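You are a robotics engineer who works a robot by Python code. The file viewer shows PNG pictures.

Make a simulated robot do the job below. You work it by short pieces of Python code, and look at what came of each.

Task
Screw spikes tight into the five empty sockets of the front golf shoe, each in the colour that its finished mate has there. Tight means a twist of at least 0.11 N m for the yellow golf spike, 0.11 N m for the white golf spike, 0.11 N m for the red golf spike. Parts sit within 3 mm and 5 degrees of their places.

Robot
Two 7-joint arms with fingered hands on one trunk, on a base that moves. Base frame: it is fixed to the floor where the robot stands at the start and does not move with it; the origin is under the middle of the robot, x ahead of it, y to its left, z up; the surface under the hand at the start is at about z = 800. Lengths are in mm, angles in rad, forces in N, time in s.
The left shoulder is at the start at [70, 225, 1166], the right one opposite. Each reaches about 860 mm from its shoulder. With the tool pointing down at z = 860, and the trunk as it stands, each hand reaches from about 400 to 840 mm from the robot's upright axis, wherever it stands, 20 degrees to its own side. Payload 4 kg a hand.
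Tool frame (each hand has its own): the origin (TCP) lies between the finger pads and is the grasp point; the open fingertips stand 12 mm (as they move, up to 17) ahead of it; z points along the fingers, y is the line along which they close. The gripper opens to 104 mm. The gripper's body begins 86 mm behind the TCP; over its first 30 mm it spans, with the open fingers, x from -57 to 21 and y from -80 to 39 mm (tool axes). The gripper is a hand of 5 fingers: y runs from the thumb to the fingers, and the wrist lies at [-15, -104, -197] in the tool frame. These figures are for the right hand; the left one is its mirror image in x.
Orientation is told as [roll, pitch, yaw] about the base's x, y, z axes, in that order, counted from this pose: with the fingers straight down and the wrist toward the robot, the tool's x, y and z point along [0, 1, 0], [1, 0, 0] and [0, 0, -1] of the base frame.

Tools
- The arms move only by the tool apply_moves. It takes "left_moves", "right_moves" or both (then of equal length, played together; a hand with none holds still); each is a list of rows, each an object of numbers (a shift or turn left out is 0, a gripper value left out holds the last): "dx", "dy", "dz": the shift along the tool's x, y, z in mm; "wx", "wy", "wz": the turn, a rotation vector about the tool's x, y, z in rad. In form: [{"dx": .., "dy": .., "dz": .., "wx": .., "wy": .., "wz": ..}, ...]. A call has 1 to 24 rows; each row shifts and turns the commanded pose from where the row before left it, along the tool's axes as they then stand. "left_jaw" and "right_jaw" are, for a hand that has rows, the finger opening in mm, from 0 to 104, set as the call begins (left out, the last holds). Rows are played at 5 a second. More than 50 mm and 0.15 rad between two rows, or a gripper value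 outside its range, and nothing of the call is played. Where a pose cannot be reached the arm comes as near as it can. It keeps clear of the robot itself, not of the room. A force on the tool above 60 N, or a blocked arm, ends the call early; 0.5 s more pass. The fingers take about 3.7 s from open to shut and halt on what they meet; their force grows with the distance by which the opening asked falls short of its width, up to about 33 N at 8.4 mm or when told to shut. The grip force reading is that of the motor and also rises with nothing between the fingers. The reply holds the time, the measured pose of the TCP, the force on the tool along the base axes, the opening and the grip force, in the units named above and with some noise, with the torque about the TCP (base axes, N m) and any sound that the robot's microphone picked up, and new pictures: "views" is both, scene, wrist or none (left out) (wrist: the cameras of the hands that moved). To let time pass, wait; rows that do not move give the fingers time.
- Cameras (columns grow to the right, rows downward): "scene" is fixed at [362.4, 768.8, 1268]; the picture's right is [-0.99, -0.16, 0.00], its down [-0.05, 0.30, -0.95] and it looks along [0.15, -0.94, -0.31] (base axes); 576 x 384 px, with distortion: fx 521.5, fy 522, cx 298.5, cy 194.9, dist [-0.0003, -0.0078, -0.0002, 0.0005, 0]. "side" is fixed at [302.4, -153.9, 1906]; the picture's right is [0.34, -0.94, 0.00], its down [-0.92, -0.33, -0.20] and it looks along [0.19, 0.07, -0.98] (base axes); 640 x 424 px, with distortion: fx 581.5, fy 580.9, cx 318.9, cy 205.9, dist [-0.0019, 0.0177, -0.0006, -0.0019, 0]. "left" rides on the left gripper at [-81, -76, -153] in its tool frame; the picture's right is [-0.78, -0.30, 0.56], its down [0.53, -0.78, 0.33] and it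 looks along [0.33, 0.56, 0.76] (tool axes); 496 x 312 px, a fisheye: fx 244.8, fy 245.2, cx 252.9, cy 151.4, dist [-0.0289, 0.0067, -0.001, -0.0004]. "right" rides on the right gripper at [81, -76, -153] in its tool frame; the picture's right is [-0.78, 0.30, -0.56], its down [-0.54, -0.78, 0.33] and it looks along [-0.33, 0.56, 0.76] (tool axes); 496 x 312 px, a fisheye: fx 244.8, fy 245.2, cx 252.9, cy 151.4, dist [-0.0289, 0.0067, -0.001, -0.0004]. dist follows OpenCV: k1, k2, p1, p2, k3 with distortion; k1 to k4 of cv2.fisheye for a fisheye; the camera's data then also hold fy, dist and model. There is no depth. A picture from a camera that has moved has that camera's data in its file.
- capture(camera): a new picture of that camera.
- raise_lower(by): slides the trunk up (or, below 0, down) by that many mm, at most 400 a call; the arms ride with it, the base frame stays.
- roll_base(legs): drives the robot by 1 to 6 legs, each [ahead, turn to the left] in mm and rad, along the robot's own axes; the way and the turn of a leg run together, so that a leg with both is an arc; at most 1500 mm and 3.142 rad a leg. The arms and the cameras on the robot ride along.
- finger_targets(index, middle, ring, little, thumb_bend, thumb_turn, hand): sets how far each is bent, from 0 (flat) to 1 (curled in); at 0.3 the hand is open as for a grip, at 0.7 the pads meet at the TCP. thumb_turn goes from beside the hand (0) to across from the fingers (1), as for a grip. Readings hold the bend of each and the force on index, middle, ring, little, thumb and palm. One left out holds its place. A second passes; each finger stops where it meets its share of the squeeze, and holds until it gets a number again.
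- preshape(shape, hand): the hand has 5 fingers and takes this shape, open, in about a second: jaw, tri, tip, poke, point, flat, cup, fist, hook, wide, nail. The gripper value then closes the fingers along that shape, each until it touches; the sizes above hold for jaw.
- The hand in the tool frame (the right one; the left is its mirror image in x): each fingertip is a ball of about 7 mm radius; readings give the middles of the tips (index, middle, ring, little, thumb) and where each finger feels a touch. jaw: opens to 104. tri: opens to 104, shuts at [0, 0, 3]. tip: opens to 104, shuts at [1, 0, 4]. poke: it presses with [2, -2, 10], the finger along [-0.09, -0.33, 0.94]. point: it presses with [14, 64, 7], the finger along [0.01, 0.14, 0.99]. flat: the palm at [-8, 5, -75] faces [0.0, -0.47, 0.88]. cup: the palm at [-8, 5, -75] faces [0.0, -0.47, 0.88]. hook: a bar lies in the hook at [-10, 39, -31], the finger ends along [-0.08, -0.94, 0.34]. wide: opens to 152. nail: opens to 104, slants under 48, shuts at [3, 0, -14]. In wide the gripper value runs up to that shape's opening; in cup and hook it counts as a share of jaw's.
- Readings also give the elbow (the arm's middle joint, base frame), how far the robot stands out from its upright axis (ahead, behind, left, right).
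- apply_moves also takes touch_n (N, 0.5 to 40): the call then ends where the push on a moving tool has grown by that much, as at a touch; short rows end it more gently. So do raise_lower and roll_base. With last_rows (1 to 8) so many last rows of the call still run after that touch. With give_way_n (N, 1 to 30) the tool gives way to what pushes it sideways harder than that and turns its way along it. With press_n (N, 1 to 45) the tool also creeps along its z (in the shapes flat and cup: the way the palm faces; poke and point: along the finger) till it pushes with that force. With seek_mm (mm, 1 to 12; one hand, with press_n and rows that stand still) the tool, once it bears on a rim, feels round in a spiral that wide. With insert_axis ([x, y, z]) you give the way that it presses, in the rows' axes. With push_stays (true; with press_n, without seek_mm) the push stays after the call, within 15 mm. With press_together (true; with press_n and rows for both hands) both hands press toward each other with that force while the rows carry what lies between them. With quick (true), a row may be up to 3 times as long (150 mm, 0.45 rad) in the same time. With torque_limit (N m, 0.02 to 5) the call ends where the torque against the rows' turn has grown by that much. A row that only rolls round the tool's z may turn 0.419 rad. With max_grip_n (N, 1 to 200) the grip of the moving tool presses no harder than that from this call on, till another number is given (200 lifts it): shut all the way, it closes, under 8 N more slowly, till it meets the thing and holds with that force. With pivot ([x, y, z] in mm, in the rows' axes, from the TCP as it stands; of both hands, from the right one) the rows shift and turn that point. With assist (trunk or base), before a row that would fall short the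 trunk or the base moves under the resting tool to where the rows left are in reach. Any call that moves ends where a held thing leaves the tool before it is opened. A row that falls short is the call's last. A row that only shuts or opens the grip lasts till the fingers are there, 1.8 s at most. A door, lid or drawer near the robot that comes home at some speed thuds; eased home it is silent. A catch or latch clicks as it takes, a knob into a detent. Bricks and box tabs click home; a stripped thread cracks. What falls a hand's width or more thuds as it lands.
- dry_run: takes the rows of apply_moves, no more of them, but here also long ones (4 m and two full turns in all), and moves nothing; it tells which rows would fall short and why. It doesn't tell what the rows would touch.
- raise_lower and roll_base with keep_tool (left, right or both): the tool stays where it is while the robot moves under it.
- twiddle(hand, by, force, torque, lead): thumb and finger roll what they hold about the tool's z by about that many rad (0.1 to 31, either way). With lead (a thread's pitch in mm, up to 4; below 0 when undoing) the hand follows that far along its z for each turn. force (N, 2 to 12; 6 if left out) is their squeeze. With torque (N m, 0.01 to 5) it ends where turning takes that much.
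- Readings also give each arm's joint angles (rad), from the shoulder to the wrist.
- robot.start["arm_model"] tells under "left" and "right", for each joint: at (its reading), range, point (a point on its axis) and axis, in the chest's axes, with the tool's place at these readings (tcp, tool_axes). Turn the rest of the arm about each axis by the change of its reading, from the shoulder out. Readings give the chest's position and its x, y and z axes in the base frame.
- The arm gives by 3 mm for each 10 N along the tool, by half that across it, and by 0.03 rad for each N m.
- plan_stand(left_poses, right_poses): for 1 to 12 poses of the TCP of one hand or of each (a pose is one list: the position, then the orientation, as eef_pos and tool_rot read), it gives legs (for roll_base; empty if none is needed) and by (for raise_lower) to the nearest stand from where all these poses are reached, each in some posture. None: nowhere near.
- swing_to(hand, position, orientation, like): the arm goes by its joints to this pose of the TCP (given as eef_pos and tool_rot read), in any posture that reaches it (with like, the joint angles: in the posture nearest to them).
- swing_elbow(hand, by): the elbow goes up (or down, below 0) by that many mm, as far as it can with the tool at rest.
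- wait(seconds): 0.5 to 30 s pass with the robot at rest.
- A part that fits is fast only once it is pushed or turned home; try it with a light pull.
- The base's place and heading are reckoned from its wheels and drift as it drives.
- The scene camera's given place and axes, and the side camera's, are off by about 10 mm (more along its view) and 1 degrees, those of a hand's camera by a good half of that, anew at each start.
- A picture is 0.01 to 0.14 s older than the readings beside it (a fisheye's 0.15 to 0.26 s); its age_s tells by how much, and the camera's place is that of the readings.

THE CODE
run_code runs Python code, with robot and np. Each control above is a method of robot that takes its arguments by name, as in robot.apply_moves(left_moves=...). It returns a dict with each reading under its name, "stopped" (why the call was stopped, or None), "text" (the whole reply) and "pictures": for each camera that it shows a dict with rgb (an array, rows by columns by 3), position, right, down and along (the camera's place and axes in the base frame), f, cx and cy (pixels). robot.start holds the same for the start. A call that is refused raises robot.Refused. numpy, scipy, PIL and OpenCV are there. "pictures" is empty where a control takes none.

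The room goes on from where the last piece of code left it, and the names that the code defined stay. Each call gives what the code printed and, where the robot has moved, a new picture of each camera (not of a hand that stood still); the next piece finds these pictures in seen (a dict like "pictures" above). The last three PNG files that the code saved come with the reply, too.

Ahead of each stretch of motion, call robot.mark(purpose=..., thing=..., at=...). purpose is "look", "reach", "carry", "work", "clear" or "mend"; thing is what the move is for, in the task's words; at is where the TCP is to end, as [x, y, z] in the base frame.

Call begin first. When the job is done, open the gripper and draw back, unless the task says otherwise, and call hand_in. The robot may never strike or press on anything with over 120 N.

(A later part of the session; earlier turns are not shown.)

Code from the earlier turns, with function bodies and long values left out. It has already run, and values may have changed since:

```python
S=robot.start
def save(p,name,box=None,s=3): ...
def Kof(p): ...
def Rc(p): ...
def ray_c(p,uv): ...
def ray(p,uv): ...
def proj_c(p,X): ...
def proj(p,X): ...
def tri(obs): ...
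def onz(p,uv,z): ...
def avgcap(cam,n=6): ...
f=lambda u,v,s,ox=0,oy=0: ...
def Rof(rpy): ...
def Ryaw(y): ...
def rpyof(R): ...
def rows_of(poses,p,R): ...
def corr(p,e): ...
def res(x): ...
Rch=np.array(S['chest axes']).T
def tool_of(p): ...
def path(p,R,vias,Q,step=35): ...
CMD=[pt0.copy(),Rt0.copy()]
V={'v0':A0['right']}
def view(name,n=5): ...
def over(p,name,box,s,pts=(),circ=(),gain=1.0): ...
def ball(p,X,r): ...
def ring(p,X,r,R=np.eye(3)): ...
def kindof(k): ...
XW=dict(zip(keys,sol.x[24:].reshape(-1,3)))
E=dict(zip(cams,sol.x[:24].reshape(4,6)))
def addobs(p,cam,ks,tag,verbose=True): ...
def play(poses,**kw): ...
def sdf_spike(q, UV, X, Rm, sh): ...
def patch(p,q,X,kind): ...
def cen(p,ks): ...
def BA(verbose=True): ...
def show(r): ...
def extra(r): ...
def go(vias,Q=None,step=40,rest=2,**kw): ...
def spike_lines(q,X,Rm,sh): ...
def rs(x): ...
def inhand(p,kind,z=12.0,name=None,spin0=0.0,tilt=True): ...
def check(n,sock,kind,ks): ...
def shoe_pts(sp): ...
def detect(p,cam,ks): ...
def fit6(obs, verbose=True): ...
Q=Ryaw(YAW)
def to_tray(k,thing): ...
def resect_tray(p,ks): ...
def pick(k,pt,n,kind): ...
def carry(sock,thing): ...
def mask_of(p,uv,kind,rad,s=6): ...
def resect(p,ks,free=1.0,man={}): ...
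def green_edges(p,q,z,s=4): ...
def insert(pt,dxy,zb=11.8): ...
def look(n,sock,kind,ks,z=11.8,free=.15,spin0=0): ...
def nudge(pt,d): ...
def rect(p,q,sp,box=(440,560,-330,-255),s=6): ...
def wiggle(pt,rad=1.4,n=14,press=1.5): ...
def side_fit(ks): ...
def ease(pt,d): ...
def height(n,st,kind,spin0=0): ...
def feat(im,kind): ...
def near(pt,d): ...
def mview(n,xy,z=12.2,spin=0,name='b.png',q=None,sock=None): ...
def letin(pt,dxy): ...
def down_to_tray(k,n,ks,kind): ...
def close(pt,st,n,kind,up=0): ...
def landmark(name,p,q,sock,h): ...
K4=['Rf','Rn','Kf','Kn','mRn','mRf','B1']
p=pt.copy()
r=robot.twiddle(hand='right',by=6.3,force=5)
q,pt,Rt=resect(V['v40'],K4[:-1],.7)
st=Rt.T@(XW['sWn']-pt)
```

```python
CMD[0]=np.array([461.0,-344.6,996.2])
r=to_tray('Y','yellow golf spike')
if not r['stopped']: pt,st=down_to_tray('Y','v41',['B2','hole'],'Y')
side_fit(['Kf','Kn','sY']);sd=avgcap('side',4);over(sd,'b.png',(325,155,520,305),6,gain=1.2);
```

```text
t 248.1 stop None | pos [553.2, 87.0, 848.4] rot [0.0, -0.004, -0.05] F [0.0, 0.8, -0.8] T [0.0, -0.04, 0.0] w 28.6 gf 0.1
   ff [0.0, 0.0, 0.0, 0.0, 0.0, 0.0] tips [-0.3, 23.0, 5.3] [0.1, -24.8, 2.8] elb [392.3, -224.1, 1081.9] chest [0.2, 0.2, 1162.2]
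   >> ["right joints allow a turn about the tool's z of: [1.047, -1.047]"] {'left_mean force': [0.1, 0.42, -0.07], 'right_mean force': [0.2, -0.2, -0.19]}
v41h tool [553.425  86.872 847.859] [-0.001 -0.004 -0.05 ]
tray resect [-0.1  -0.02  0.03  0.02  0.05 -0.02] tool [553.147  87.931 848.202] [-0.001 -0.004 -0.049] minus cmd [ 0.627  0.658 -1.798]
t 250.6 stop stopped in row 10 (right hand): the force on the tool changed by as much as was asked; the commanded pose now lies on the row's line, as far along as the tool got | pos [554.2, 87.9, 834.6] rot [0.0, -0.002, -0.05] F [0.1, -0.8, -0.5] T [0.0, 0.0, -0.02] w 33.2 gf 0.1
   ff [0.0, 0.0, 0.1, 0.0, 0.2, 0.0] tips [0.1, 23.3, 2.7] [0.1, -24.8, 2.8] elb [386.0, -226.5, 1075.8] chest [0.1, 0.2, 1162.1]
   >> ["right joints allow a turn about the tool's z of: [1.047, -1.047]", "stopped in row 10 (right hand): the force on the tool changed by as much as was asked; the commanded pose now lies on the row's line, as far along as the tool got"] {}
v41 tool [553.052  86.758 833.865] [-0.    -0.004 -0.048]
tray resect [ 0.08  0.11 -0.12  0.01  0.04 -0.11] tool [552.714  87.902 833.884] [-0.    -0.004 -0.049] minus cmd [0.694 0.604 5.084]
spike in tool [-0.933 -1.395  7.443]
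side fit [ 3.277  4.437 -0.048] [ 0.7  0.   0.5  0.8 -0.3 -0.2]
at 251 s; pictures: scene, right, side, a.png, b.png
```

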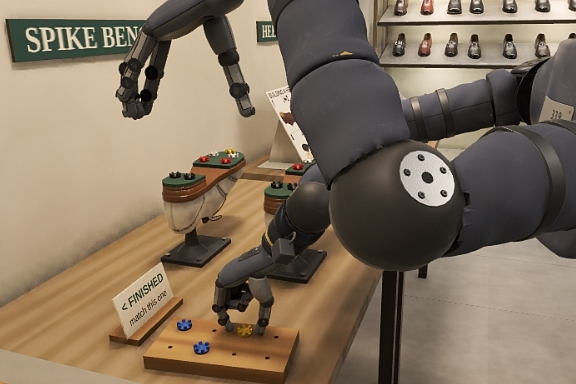

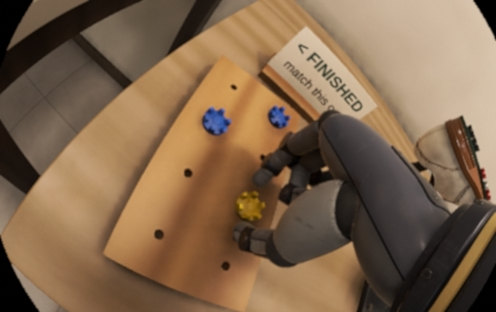

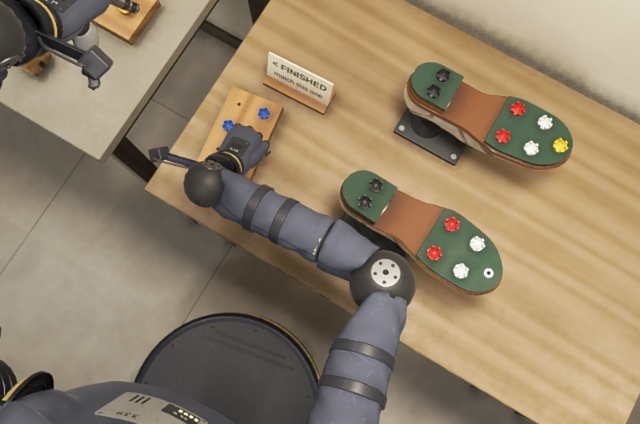

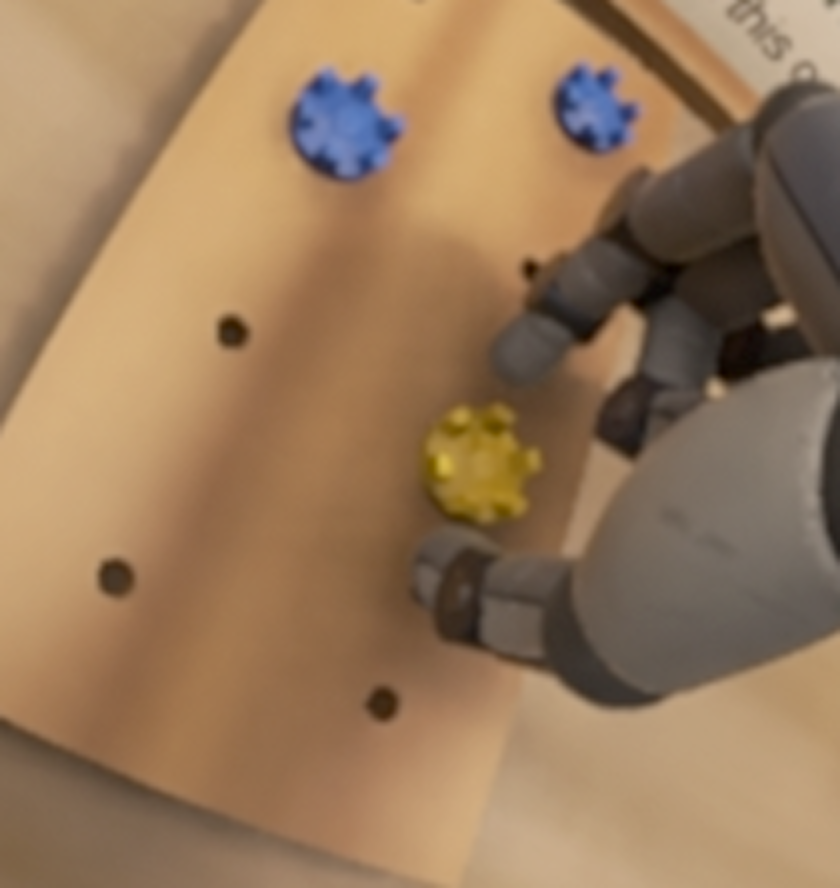

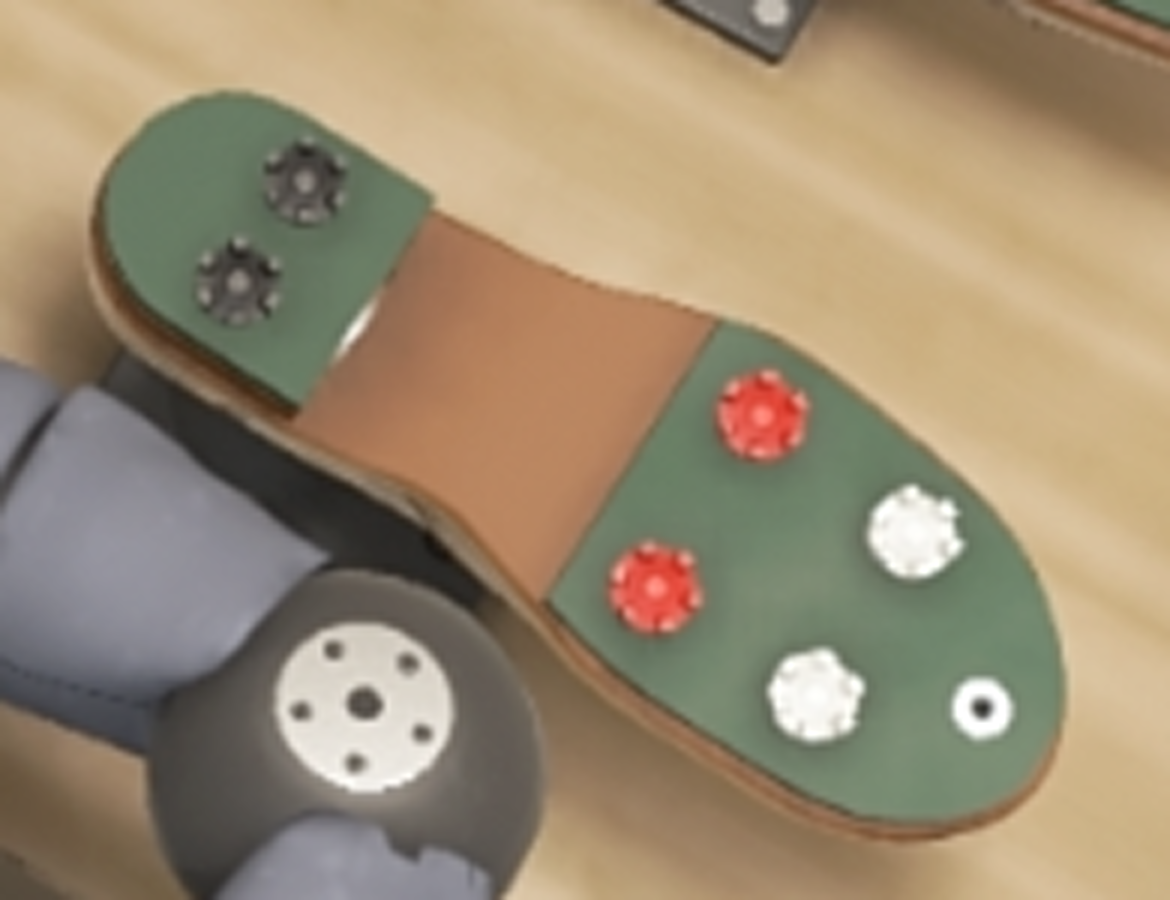

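```python
qs=corr(sd,E['side'])
for nm,uv in dict(hb=(125,160),hfc=(435,197),hnc=(300,402),hf=(270,100),hn=(130,285)).items(): print(nm,onz(qs,f(*uv,6,325,155),982.3))
ok=close(pt,st,'v42','Y');print(ok)
if ok:
    r=carry('sY','yellow golf spike')
    view('v43',4);q,pt,Rt=resect(V['v43'],K4[:-1],.15);st=Rt.T@(XW['sY']-pt);print(st)
    mview('v43',(-.3,-.7),q=q,sock='sY')
    over(V['v43'],'c.png',(0,0,400,312),3,gain=1.3)
```

```text
hb [ 535.566 -122.007  982.3  ]
hfc [ 554.456 -205.247  982.3  ]
hnc [ 487.96  -188.758  982.3  ]
hf [ 565.144 -153.922  982.3  ]
hn [ 502.937 -134.858  982.3  ]
t 252.7 stop None | pos [552.0, 86.6, 834.8] rot [0.0, -0.004, -0.05] F [-0.8, -0.5, 0.5] T [0.03, 0.01, -0.01] w 16.3 gf 2.7
   ff [4.3, 0.0, 0.1, 0.0, 3.7, 0.0] tips [0.0, 15.8, 3.7] [0.3, -17.5, 2.8] elb [389.7, -225.2, 1077.0] chest [0.1, 0.2, 1162.2]
   >> ["right joints allow a turn about the tool's z of: [1.047, -1.047]"] {'left_mean force': [-0.11, -0.08, -0.3], 'right_mean force': [-0.15, -0.16, 0.99], 'right_touch': [[-0.1, 13.2, 6.9], None, None, None, [-0.7, -12.4, 4.2]]}
v42 tool [551.571  86.322 833.773] [-0.003 -0.003 -0.049]
inhand [-1.241  0.38  -0.014 -0.    -0.   ] cost 9.9 stem tip in tool [-1.242  0.38  17.07 ]
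False
at 253 s; pictures: scene, right, side, a.png
```

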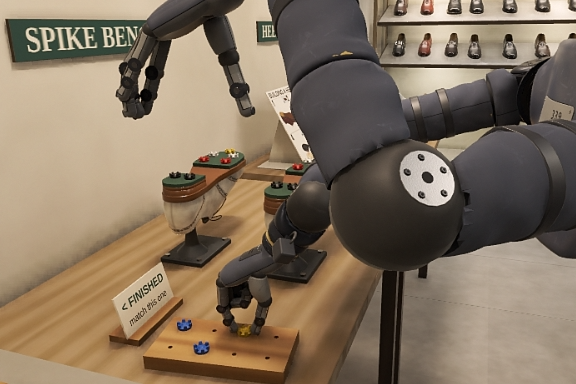

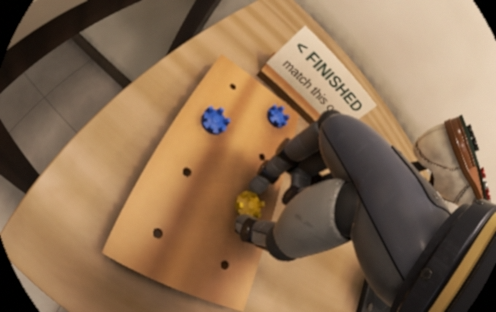

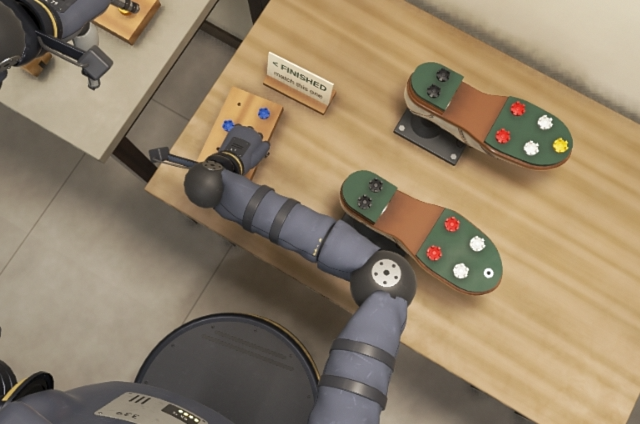

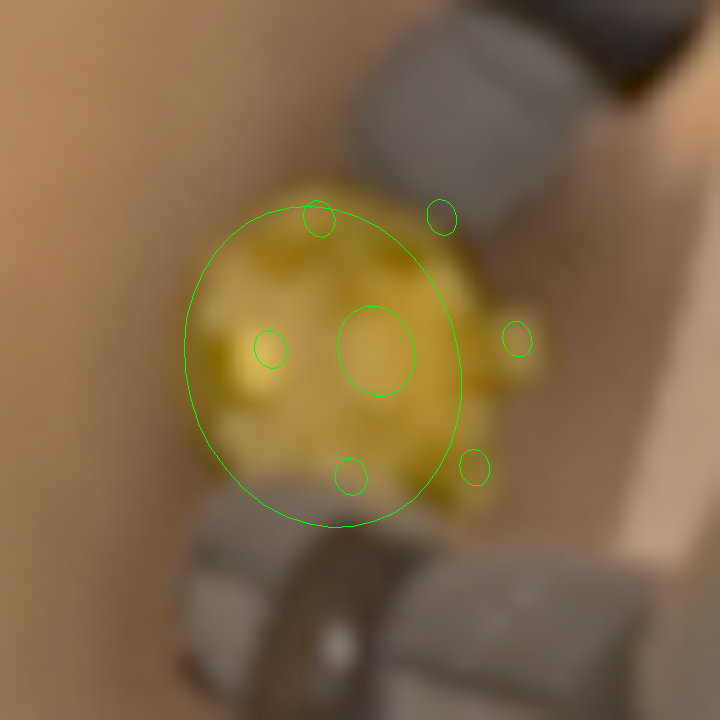

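```python
r=carry('sY','yellow golf spike')
view('v43',4);q,pt,Rt=resect(V['v43'],K4[:-1],.15);st=Rt.T@(XW['sY']-pt);print(st)
mview('v43',(-.3,-.3),q=q,sock='sY')
over(V['v43'],'c.png',(0,0,400,312),3,gain=1.3)
aml=S['arm_model']['left'];Rl0=Rch@np.array(aml['tool_axes']).T;u,_,v=np.linalg.svd(Rl0);Rl0=u@v
pl0=np.array(S['chest position'])+Rch@np.array(aml['tcp']);CL=[pl0.copy(),Rl0.copy()];print(pl0,r['left_eef_pos'])
for phi in(.8,1.05,1.3,1.5):
    QL=Rof([-phi,0,-.24]);tg=np.array([533,-146,968.])
    pre=tg-QL[:,2]*70
    d=robot.dry_run(left_moves=rows_of([(pre,QL),(tg,QL)],*CL));print(phi,d['text'])
```

```text
t 257.6 stop None | pos [472.0, -386.6, 1007.7] rot [0.0, -0.002, -0.05] F [-0.3, -0.7, -0.2] T [0.0, -0.01, -0.02] w 16.6 gf 3.2
   ff [3.1, 0.0, 0.0, 0.1, 3.0, 0.0] tips [-0.6, 17.1, 4.1] [-0.1, -16.7, 2.9] elb [100.2, -552.5, 1159.8] chest [0.1, 0.0, 1162.3]
   >> ["right joints allow a turn about the tool's z of: [5.585, -0.349]"] {'left_mean force': [-0.29, 0.24, 0.27], 'right_mean force': [0.32, -0.32, -0.16], 'right_touch': [[-0.9, 11.5, 4.2], None, None, None, [-1.2, -10.6, 2.7]]}
v43 tool [ 472.25 -386.1  1007.05] [-0.    -0.002 -0.048]
resect: res [ 0.04  0.06 -0.04  0.06 -0.17  0.1   0.19 -0.18 -0.16  0.07  0.24 -0.26] tool [ 470.755 -386.298 1008.613] [-0.    -0.002 -0.048] minus cmd [-1.504 -0.858  1.613] shoe [ 3.31   4.461 -0.048]
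[ 0.653  0.275 26.328]
[ 557.405  226.4   1192.589] [557.0, 226.8, 1192.9]
0.8 every row is in reach
left fingertips at the last pose, as now bent (base frame): [[587.0, -166.0, 971.0], [591.0, -156.0, 958.0], [595.0, -142.0, 948.0], [598.0, -118.0, 951.0], [475.0, -134.0, 967.0]]
1.05 every row is in reach
left fingertips at the last pose, as now bent (base frame): [[588.0, -166.0, 972.0], [590.0, -158.0, 957.0], [594.0, -147.0, 944.0], [597.0, -123.0, 941.0], [475.0, -134.0, 967.0]]
1.3 every row is in reach
left fingertips at the last pose, as now bent (base frame): [[588.0, -165.0, 973.0], [590.0, -161.0, 957.0], [593.0, -153.0, 941.0], [595.0, -131.0, 932.0], [475.0, -134.0, 968.0]]
1.5 every row is in reach
left fingertips at the last pose, as now bent (base frame): [[588.0, -163.0, 974.0], [589.0, -164.0, 957.0], [591.0, -159.0, 941.0], [593.0, -139.0, 927.0], [475.0, -134.0, 968.0]]
at 258 s; pictures: scene, right, side, b.png, c.png
```

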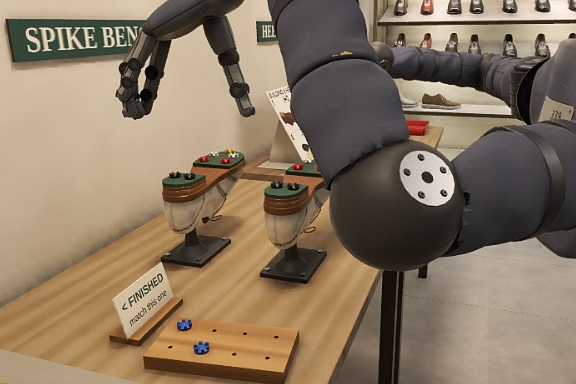

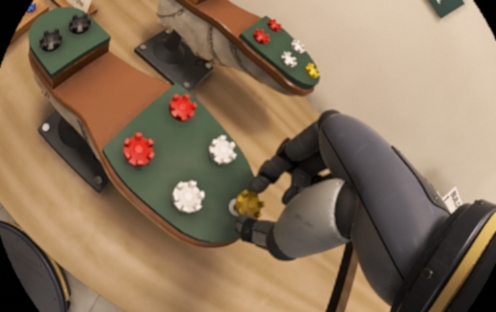

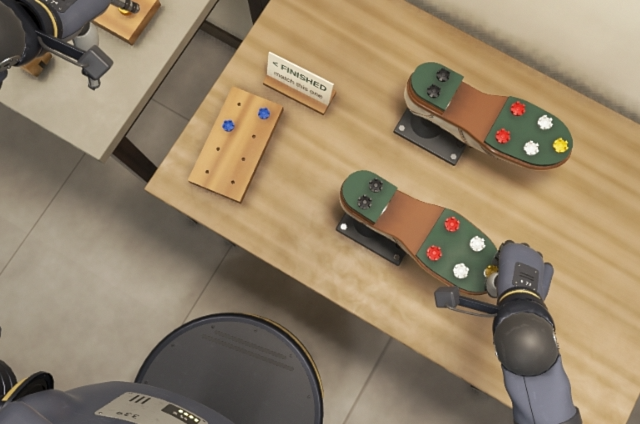

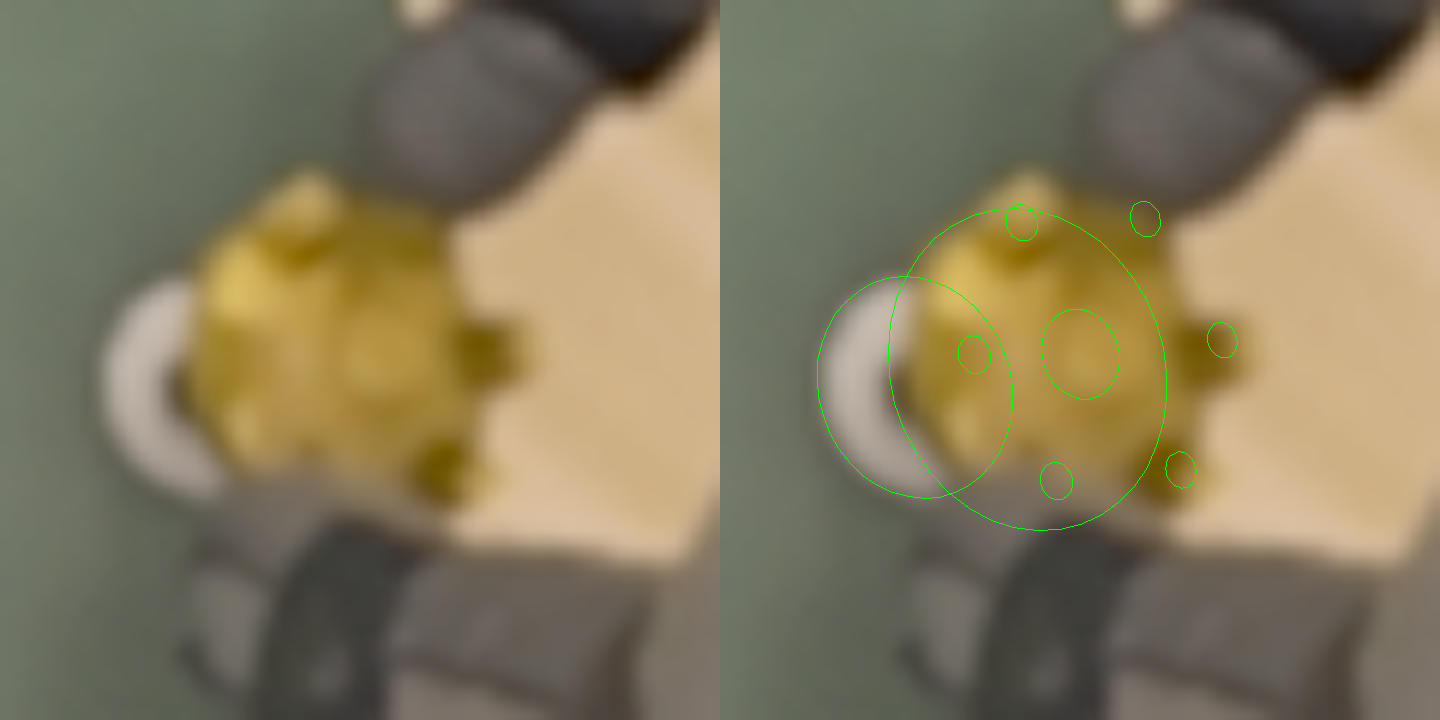

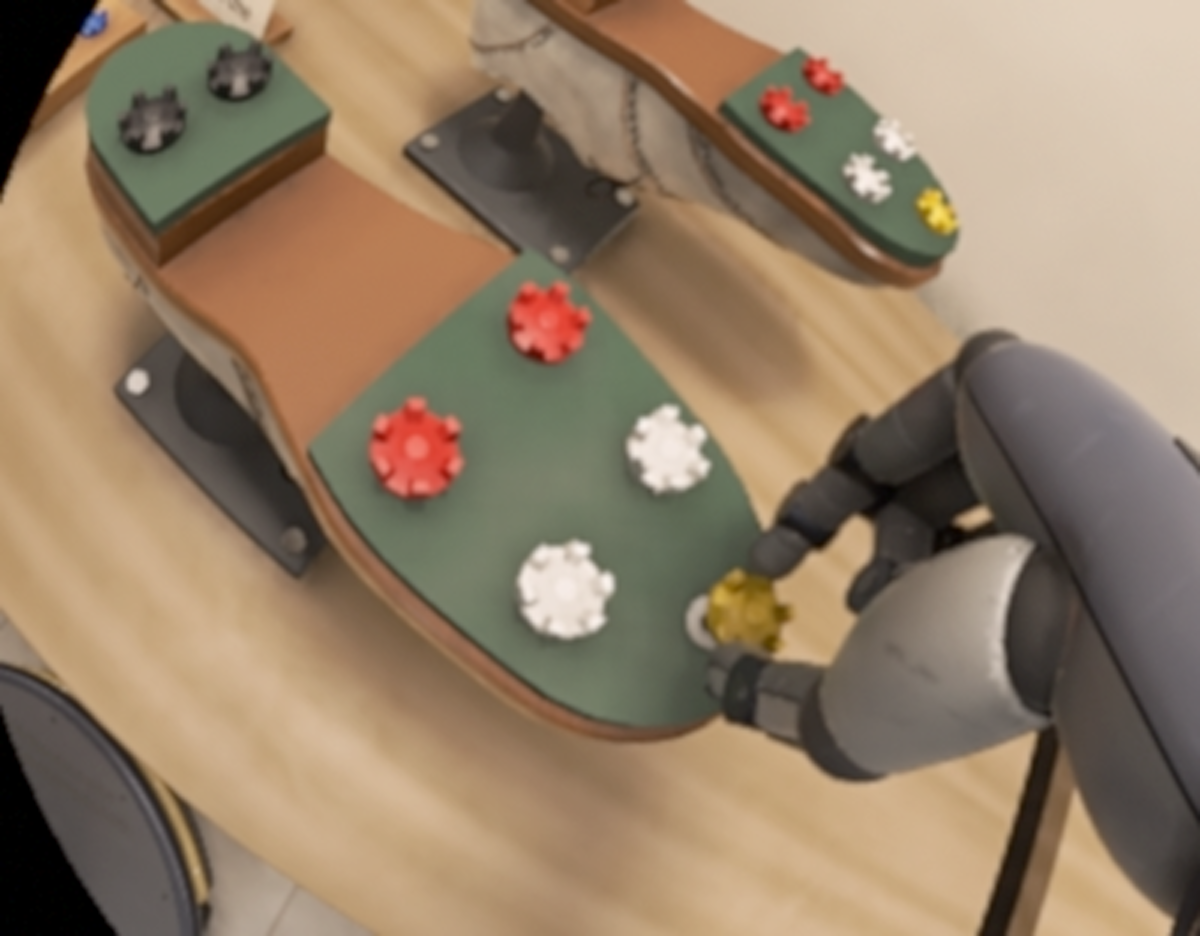

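```python
def showl(r):
    print('t',r['clock'],'stop',r['stopped'],'| L pos',r['left_eef_pos'],'rot',r['left_tool_rot'],'F',r['left_force'],r.get('left_mean force'),'T',r['left_wrist_torque'],'w',r['left_gripper_width'],'gf',r['left_gripper_force'])
    print('   ff',r['left_finger forces'],'bend',r['left_bend'],'tips',r['left_fingertips'],'touch',r.get('left_touch'),'elb',r['left_elbow'],'chest',r['chest position'],'R pos',r['right_eef_pos'])
def playl(poses,**kw):
    r=robot.apply_moves(left_moves=rows_of(poses,*CL),**kw);CL[:]=[np.array(poses[-1][0],float),poses[-1][1]];showl(r);return r
QL=Rof([-.9,0,-.24]);TL=np.array([528.5,-168,970.]);pre=TL-QL[:,2]*60
ps=path(CL[0],CL[1],[TL-QL[:,2]*170+[0,15,0],pre],QL,step=40);ps+=[ps[-1]]*2
print(len(ps),robot.dry_run(left_moves=rows_of(ps+[(TL,QL)],*CL))['text'])
robot.mark(purpose='reach',thing='front golf shoe',at=TL.tolist())
r=playl(ps,left_jaw=104)
sd=avgcap('side',3);over(sd,'a.png',(220,100,520,340),4,gain=1.2);view('v44',2);over(V['v44'],'b.png',(0,0,300,250),4,gain=1.3);
```

```text
16 every row is in reach
left fingertips at the last pose, as now bent (base frame): [[583.0, -188.0, 973.0], [586.0, -179.0, 959.0], [590.0, -166.0, 949.0], [593.0, -141.0, 949.0], [470.0, -156.0, 969.0]]
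t 261.0 stop None | L pos [539.0, -122.8, 1007.3] rot [-0.899, 0.0, -0.24] F [-0.2, -0.3, -0.1] [0.28, -0.02, -0.21] T [-0.02, 0.0, 0.02] w 103.6 gf 0.0
   ff [0.0, 0.0, 0.1, 0.0, 0.0, 0.0] bend [0.3, 0.3, 0.3, 0.3, 0.3, 0.97] tips [[-5.4, 57.2, 3.5], [11.2, 59.1, 3.8], [27.9, 60.5, -0.6], [43.5, 57.0, -19.0], [0.1, -58.9, 2.4]] touch None elb [336.0, 302.5, 982.0] chest [0.1, -0.1, 1162.8] R pos [471.8, -386.4, 1008.0]
v44 tool [ 471.993 -385.802 1007.271] [-0.    -0.002 -0.048]
at 261 s; pictures: scene, left, side, a.png, b.png
```

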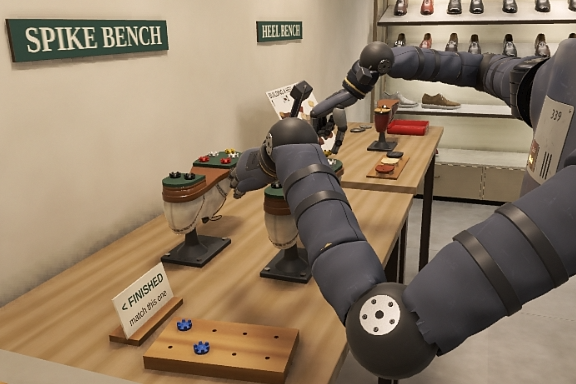

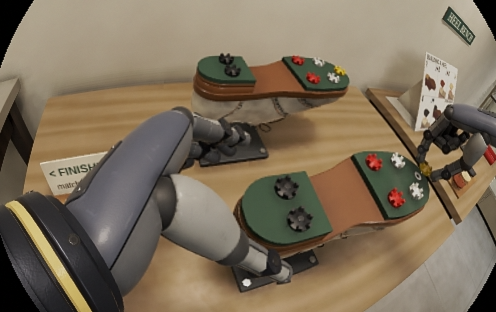

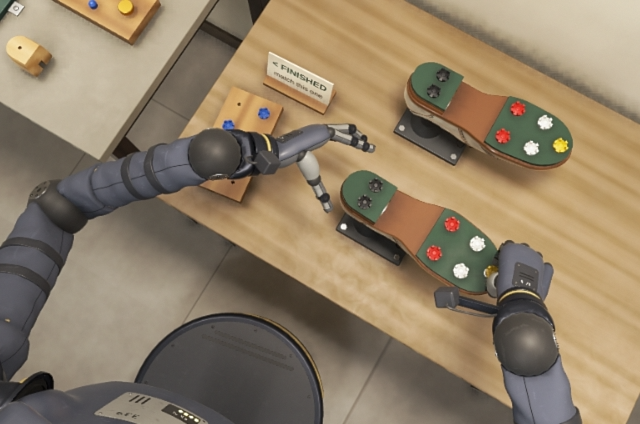

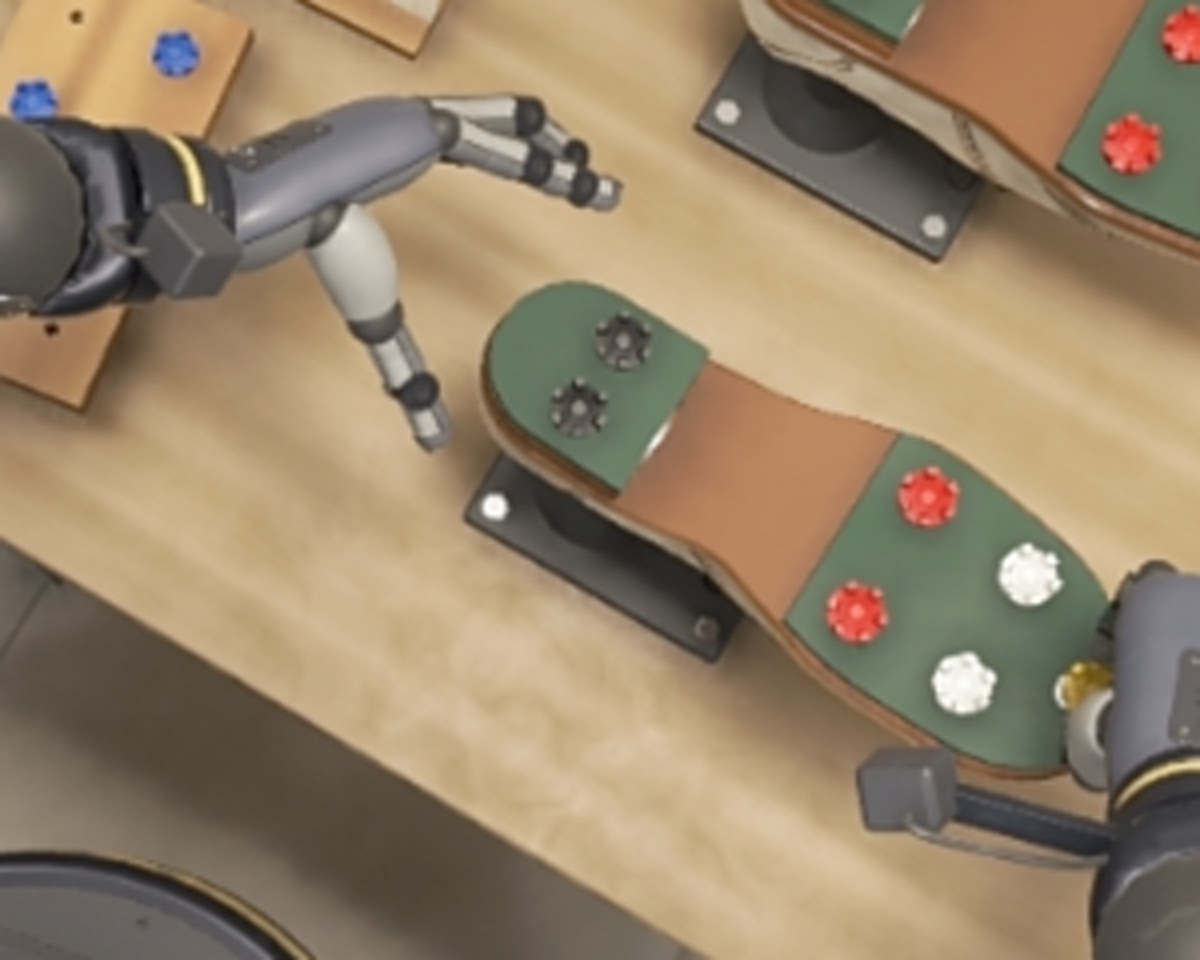

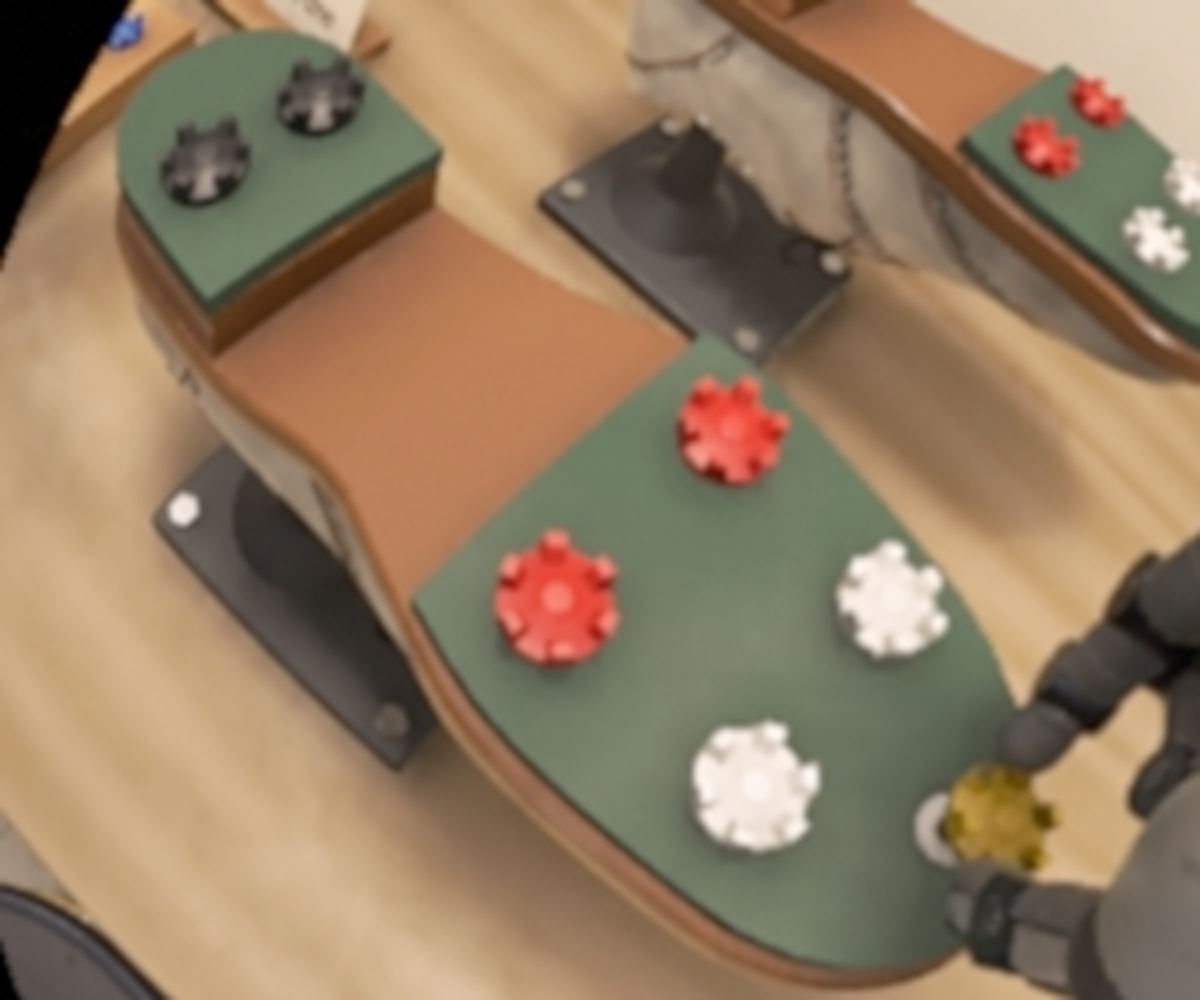

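```python
ps=path(CL[0],CL[1],[TL],QL,step=9)
r=playl(ps+[ps[-1]],left_jaw=84,touch_n=4,max_grip_n=16)
if not r['stopped'] and max(r['left_finger forces'])<1:
    r=robot.finger_targets(index=.6,middle=.6,thumb_bend=.6,hand='left');showl(r)
sd=avgcap('side',3);over(sd,'a.png',(260,110,530,320),4.5,gain=1.2);view('v44',3);over(V['v44'],'b.png',(0,0,300,250),4,gain=1.3);
lc=avgcap('left',3);over(lc,'c.png',(150,60,496,312),4,gain=1.3)
print(tool_of(V['v44']));q,pt,Rt=resect(V['v44'],K4[:-1],1);st=Rt.T@(XW['sY']-pt);print(st)
```

```text
t 263.9 stop None | L pos [527.4, -168.7, 970.0] rot [-0.897, 0.001, -0.238] F [0.6, -0.4, 0.5] None T [0.0, 0.01, 0.01] w 84.0 gf 0.1
   ff [0.0, 0.0, 0.0, 0.1, 0.0, 0.0] bend [0.37, 0.37, 0.38, 0.39, 0.38, 0.98] tips [[-5.6, 49.1, 3.7], [10.4, 49.0, 4.3], [27.1, 49.5, 0.4], [41.7, 49.1, -14.8], [0.2, -49.6, 3.1]] touch None elb [333.1, 269.2, 966.0] chest [-0.1, -1.5, 1160.9] R pos [471.8, -386.6, 1008.0]
t 265.1 stop None | L pos [528.0, -167.2, 970.7] rot [-0.897, 0.002, -0.24] F [-0.1, 0.9, 1.1] [-0.13, 0.65, 0.1] T [0.02, 0.03, -0.09] w 71.1 gf 11.1
   ff [6.0, 4.6, 0.0, 0.0, 11.2, 0.0] bend [0.41, 0.41, 0.38, 0.39, 0.39, 0.98] tips [[-7.9, 44.1, 5.4], [12.1, 44.2, 5.2], [27.1, 49.5, 0.4], [41.7, 49.1, -14.8], [-2.4, -42.4, 4.6]] touch [[-8.0, 39.9, 5.0], [11.5, 38.7, 4.8], None, None, [-2.1, -35.0, 4.3]] elb [333.5, 271.0, 966.8] chest [-0.1, -1.1, 1160.9] R pos [471.8, -386.2, 1008.1]
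v44 tool [ 471.998 -385.618 1007.383] [-0.    -0.002 -0.048]
(array([ 471.998, -385.618, 1007.383]), array([[ 0.048,  0.999,  0.002],
       [ 0.999, -0.048, -0.   ],
       [-0.   ,  0.002, -1.   ]]))
resect: res [ 0.1  -0.1  -0.08  0.07 -0.42  0.37  0.29 -0.21 -0.12  0.13  0.29 -0.24] tool [ 471.687 -385.932 1008.664] [-0.001 -0.003 -0.048] minus cmd [-0.572 -0.492  1.664] shoe [ 3.989  4.172 -0.046]
[-0.081  0.446 26.379]
at 265 s; pictures: scene, left, side, a.png, b.png, c.png
```

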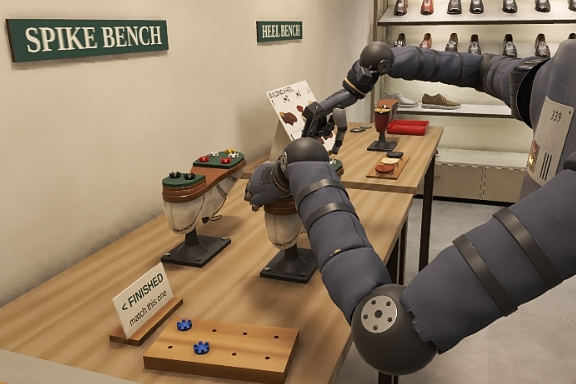

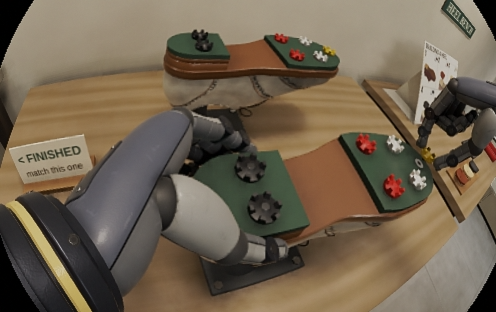

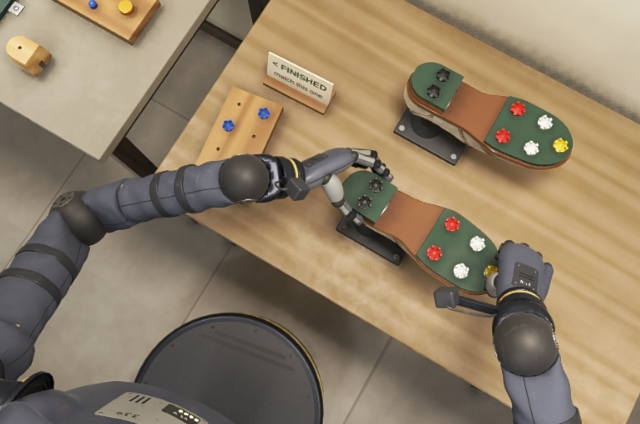

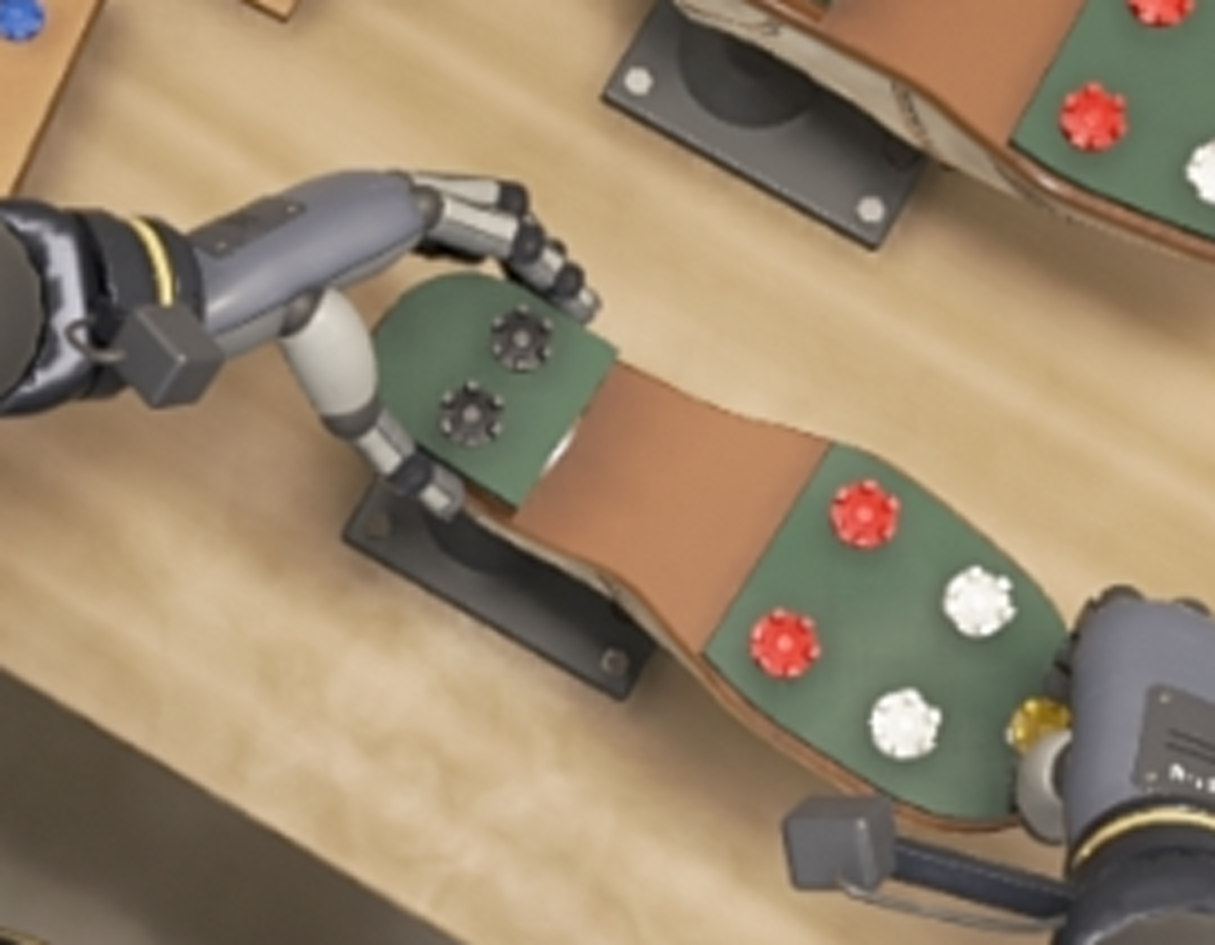

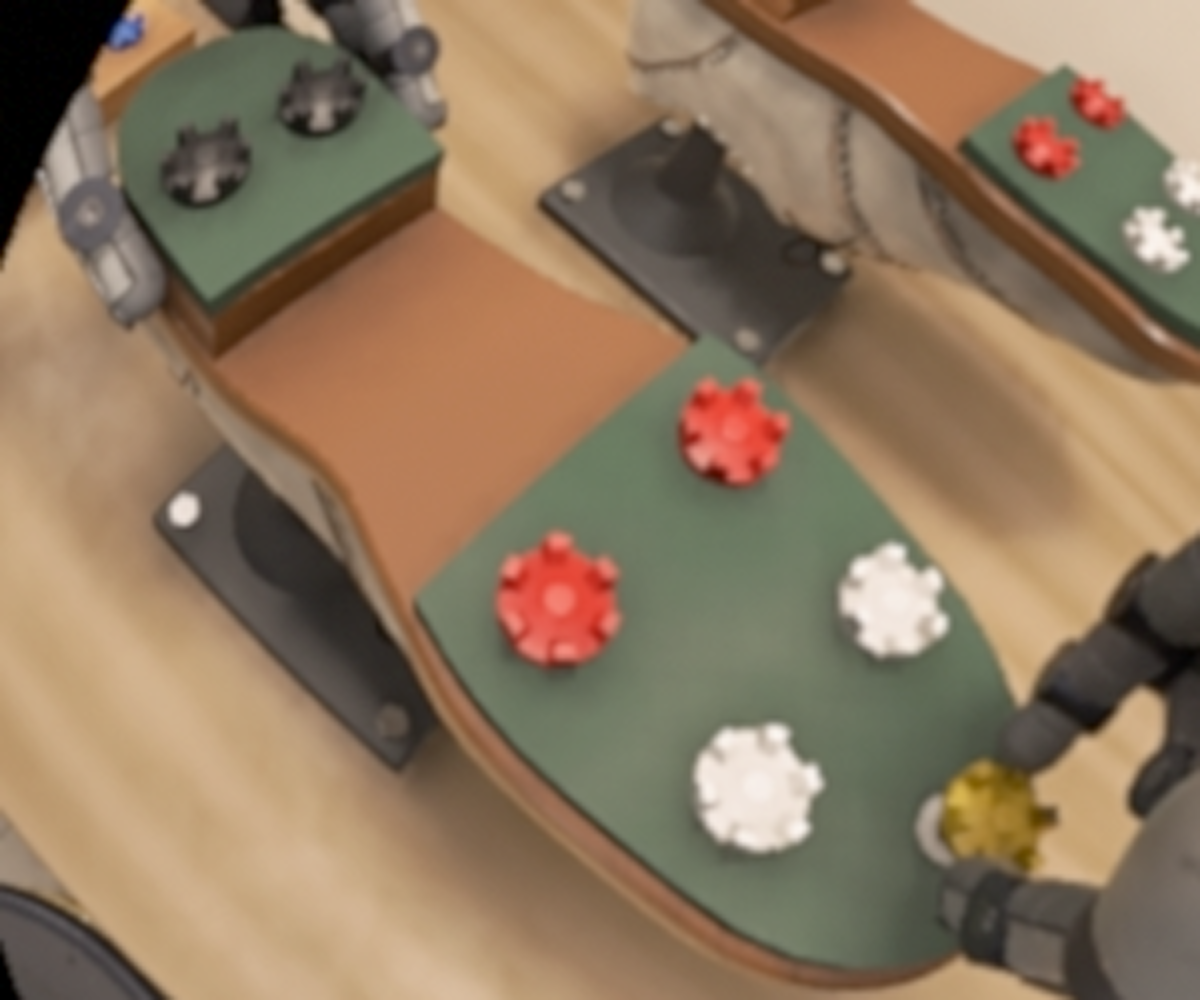

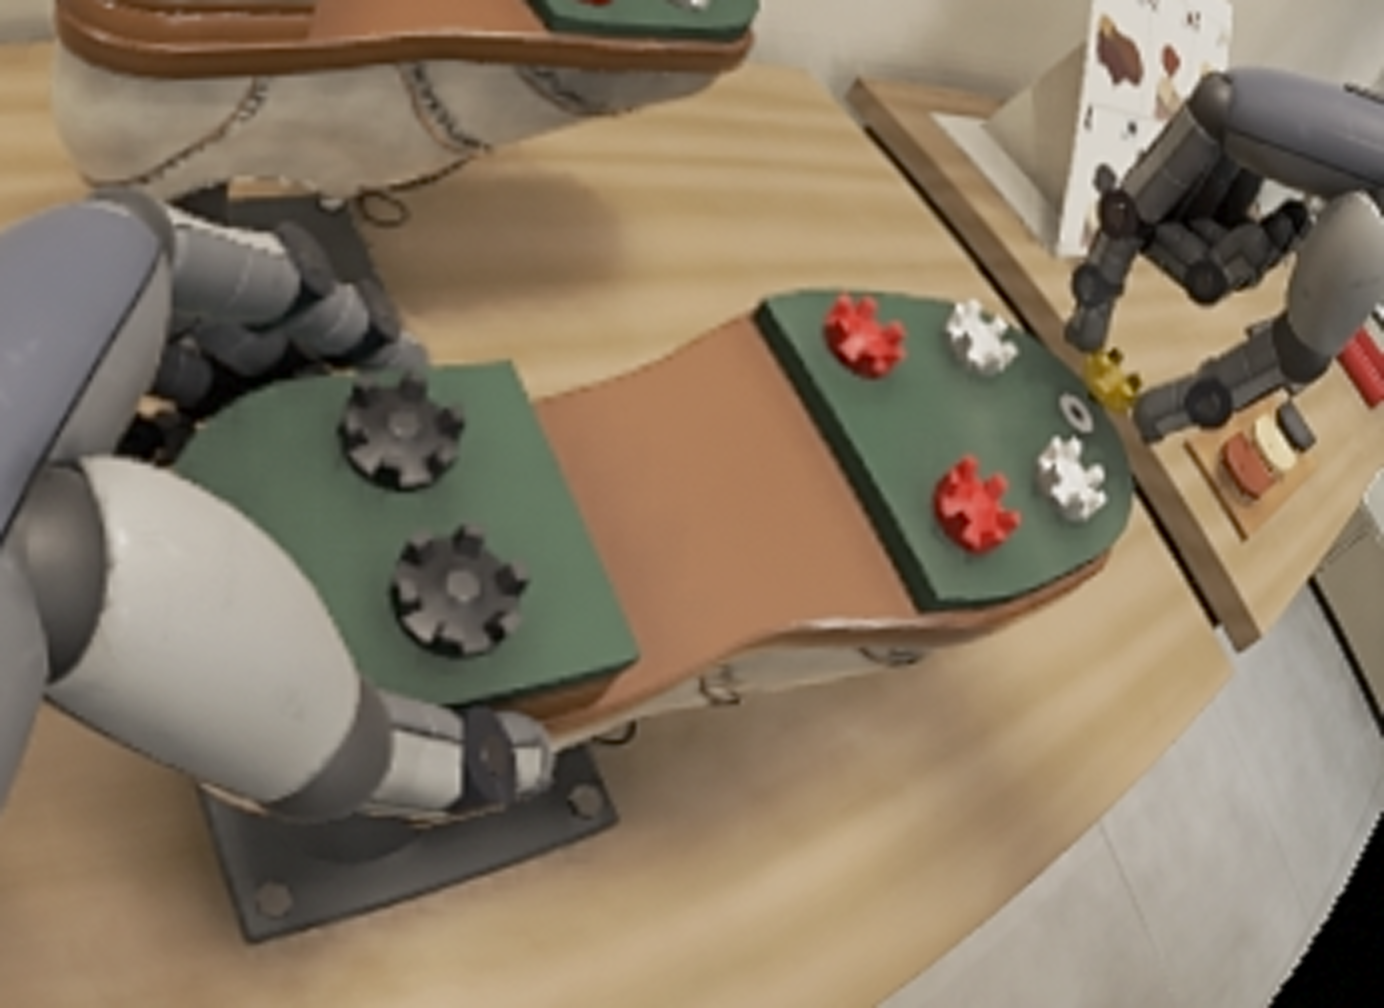

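```python
mview('v44',(0,0),q=q,sock='sY',name='a.png')
robot.mark(purpose='carry',thing='yellow golf spike',at=[472.,-386.,997.5])
K5=['Rf','Rn','Kn','mRn','mRf']
r=near(pt,(-.2,0,5.8))
view('v45',4);q,pt,Rt=resect(V['v45'],K5,.2);st=Rt.T@(XW['sY']-pt);print(st)
mview('v45',(0,0),q=q,sock='sY')
lc=avgcap('left',3);over(lc,'c.png',(380,115,470,205),10,gain=1.4);
```

```text
t 266.2 stop None | pos [471.6, -386.7, 1001.5] rot [0.0, -0.004, -0.05] F [-0.1, -0.4, 0.2] T [-0.02, -0.03, 0.01] w 15.7 gf 2.8
   ff [2.9, 0.0, 0.0, 0.0, 3.0, 0.0] tips [-0.6, 17.1, 4.1] [-0.6, -17.3, 3.5] elb [102.2, -553.4, 1162.9] chest [-0.0, -1.1, 1160.9]
   >> ["right joints allow a turn about the tool's z of: [5.585, -0.349]"] {'left_mean force': [-0.16, 1.57, -0.25], 'left_touch': [[-8.0, 39.7, 5.0], [12.2, 39.5, 4.9], None, None, [-2.4, -36.1, 5.1]], 'right_mean force': [-0.29, 0.02, -0.18], 'right_touch': [[-1.1, 12.3, 3.8], None, None, None, [-2.2, -11.4, 4.1]]}
v45 tool [ 471.358 -387.204 1000.83 ] [-0.002 -0.002 -0.05 ]
resect: res [ 0.08 -0.06 -0.08  0.13  0.1  -0.04 -0.18  0.04  0.06 -0.22] tool [ 472.076 -385.776 1001.943] [-0.001 -0.003 -0.05 ] minus cmd [ 0.399  0.356 -0.921] shoe [ 3.994  4.257 -0.046]
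[-0.181  0.167 19.658]
at 266 s; pictures: scene, right, side, a.png, b.png, c.png
```

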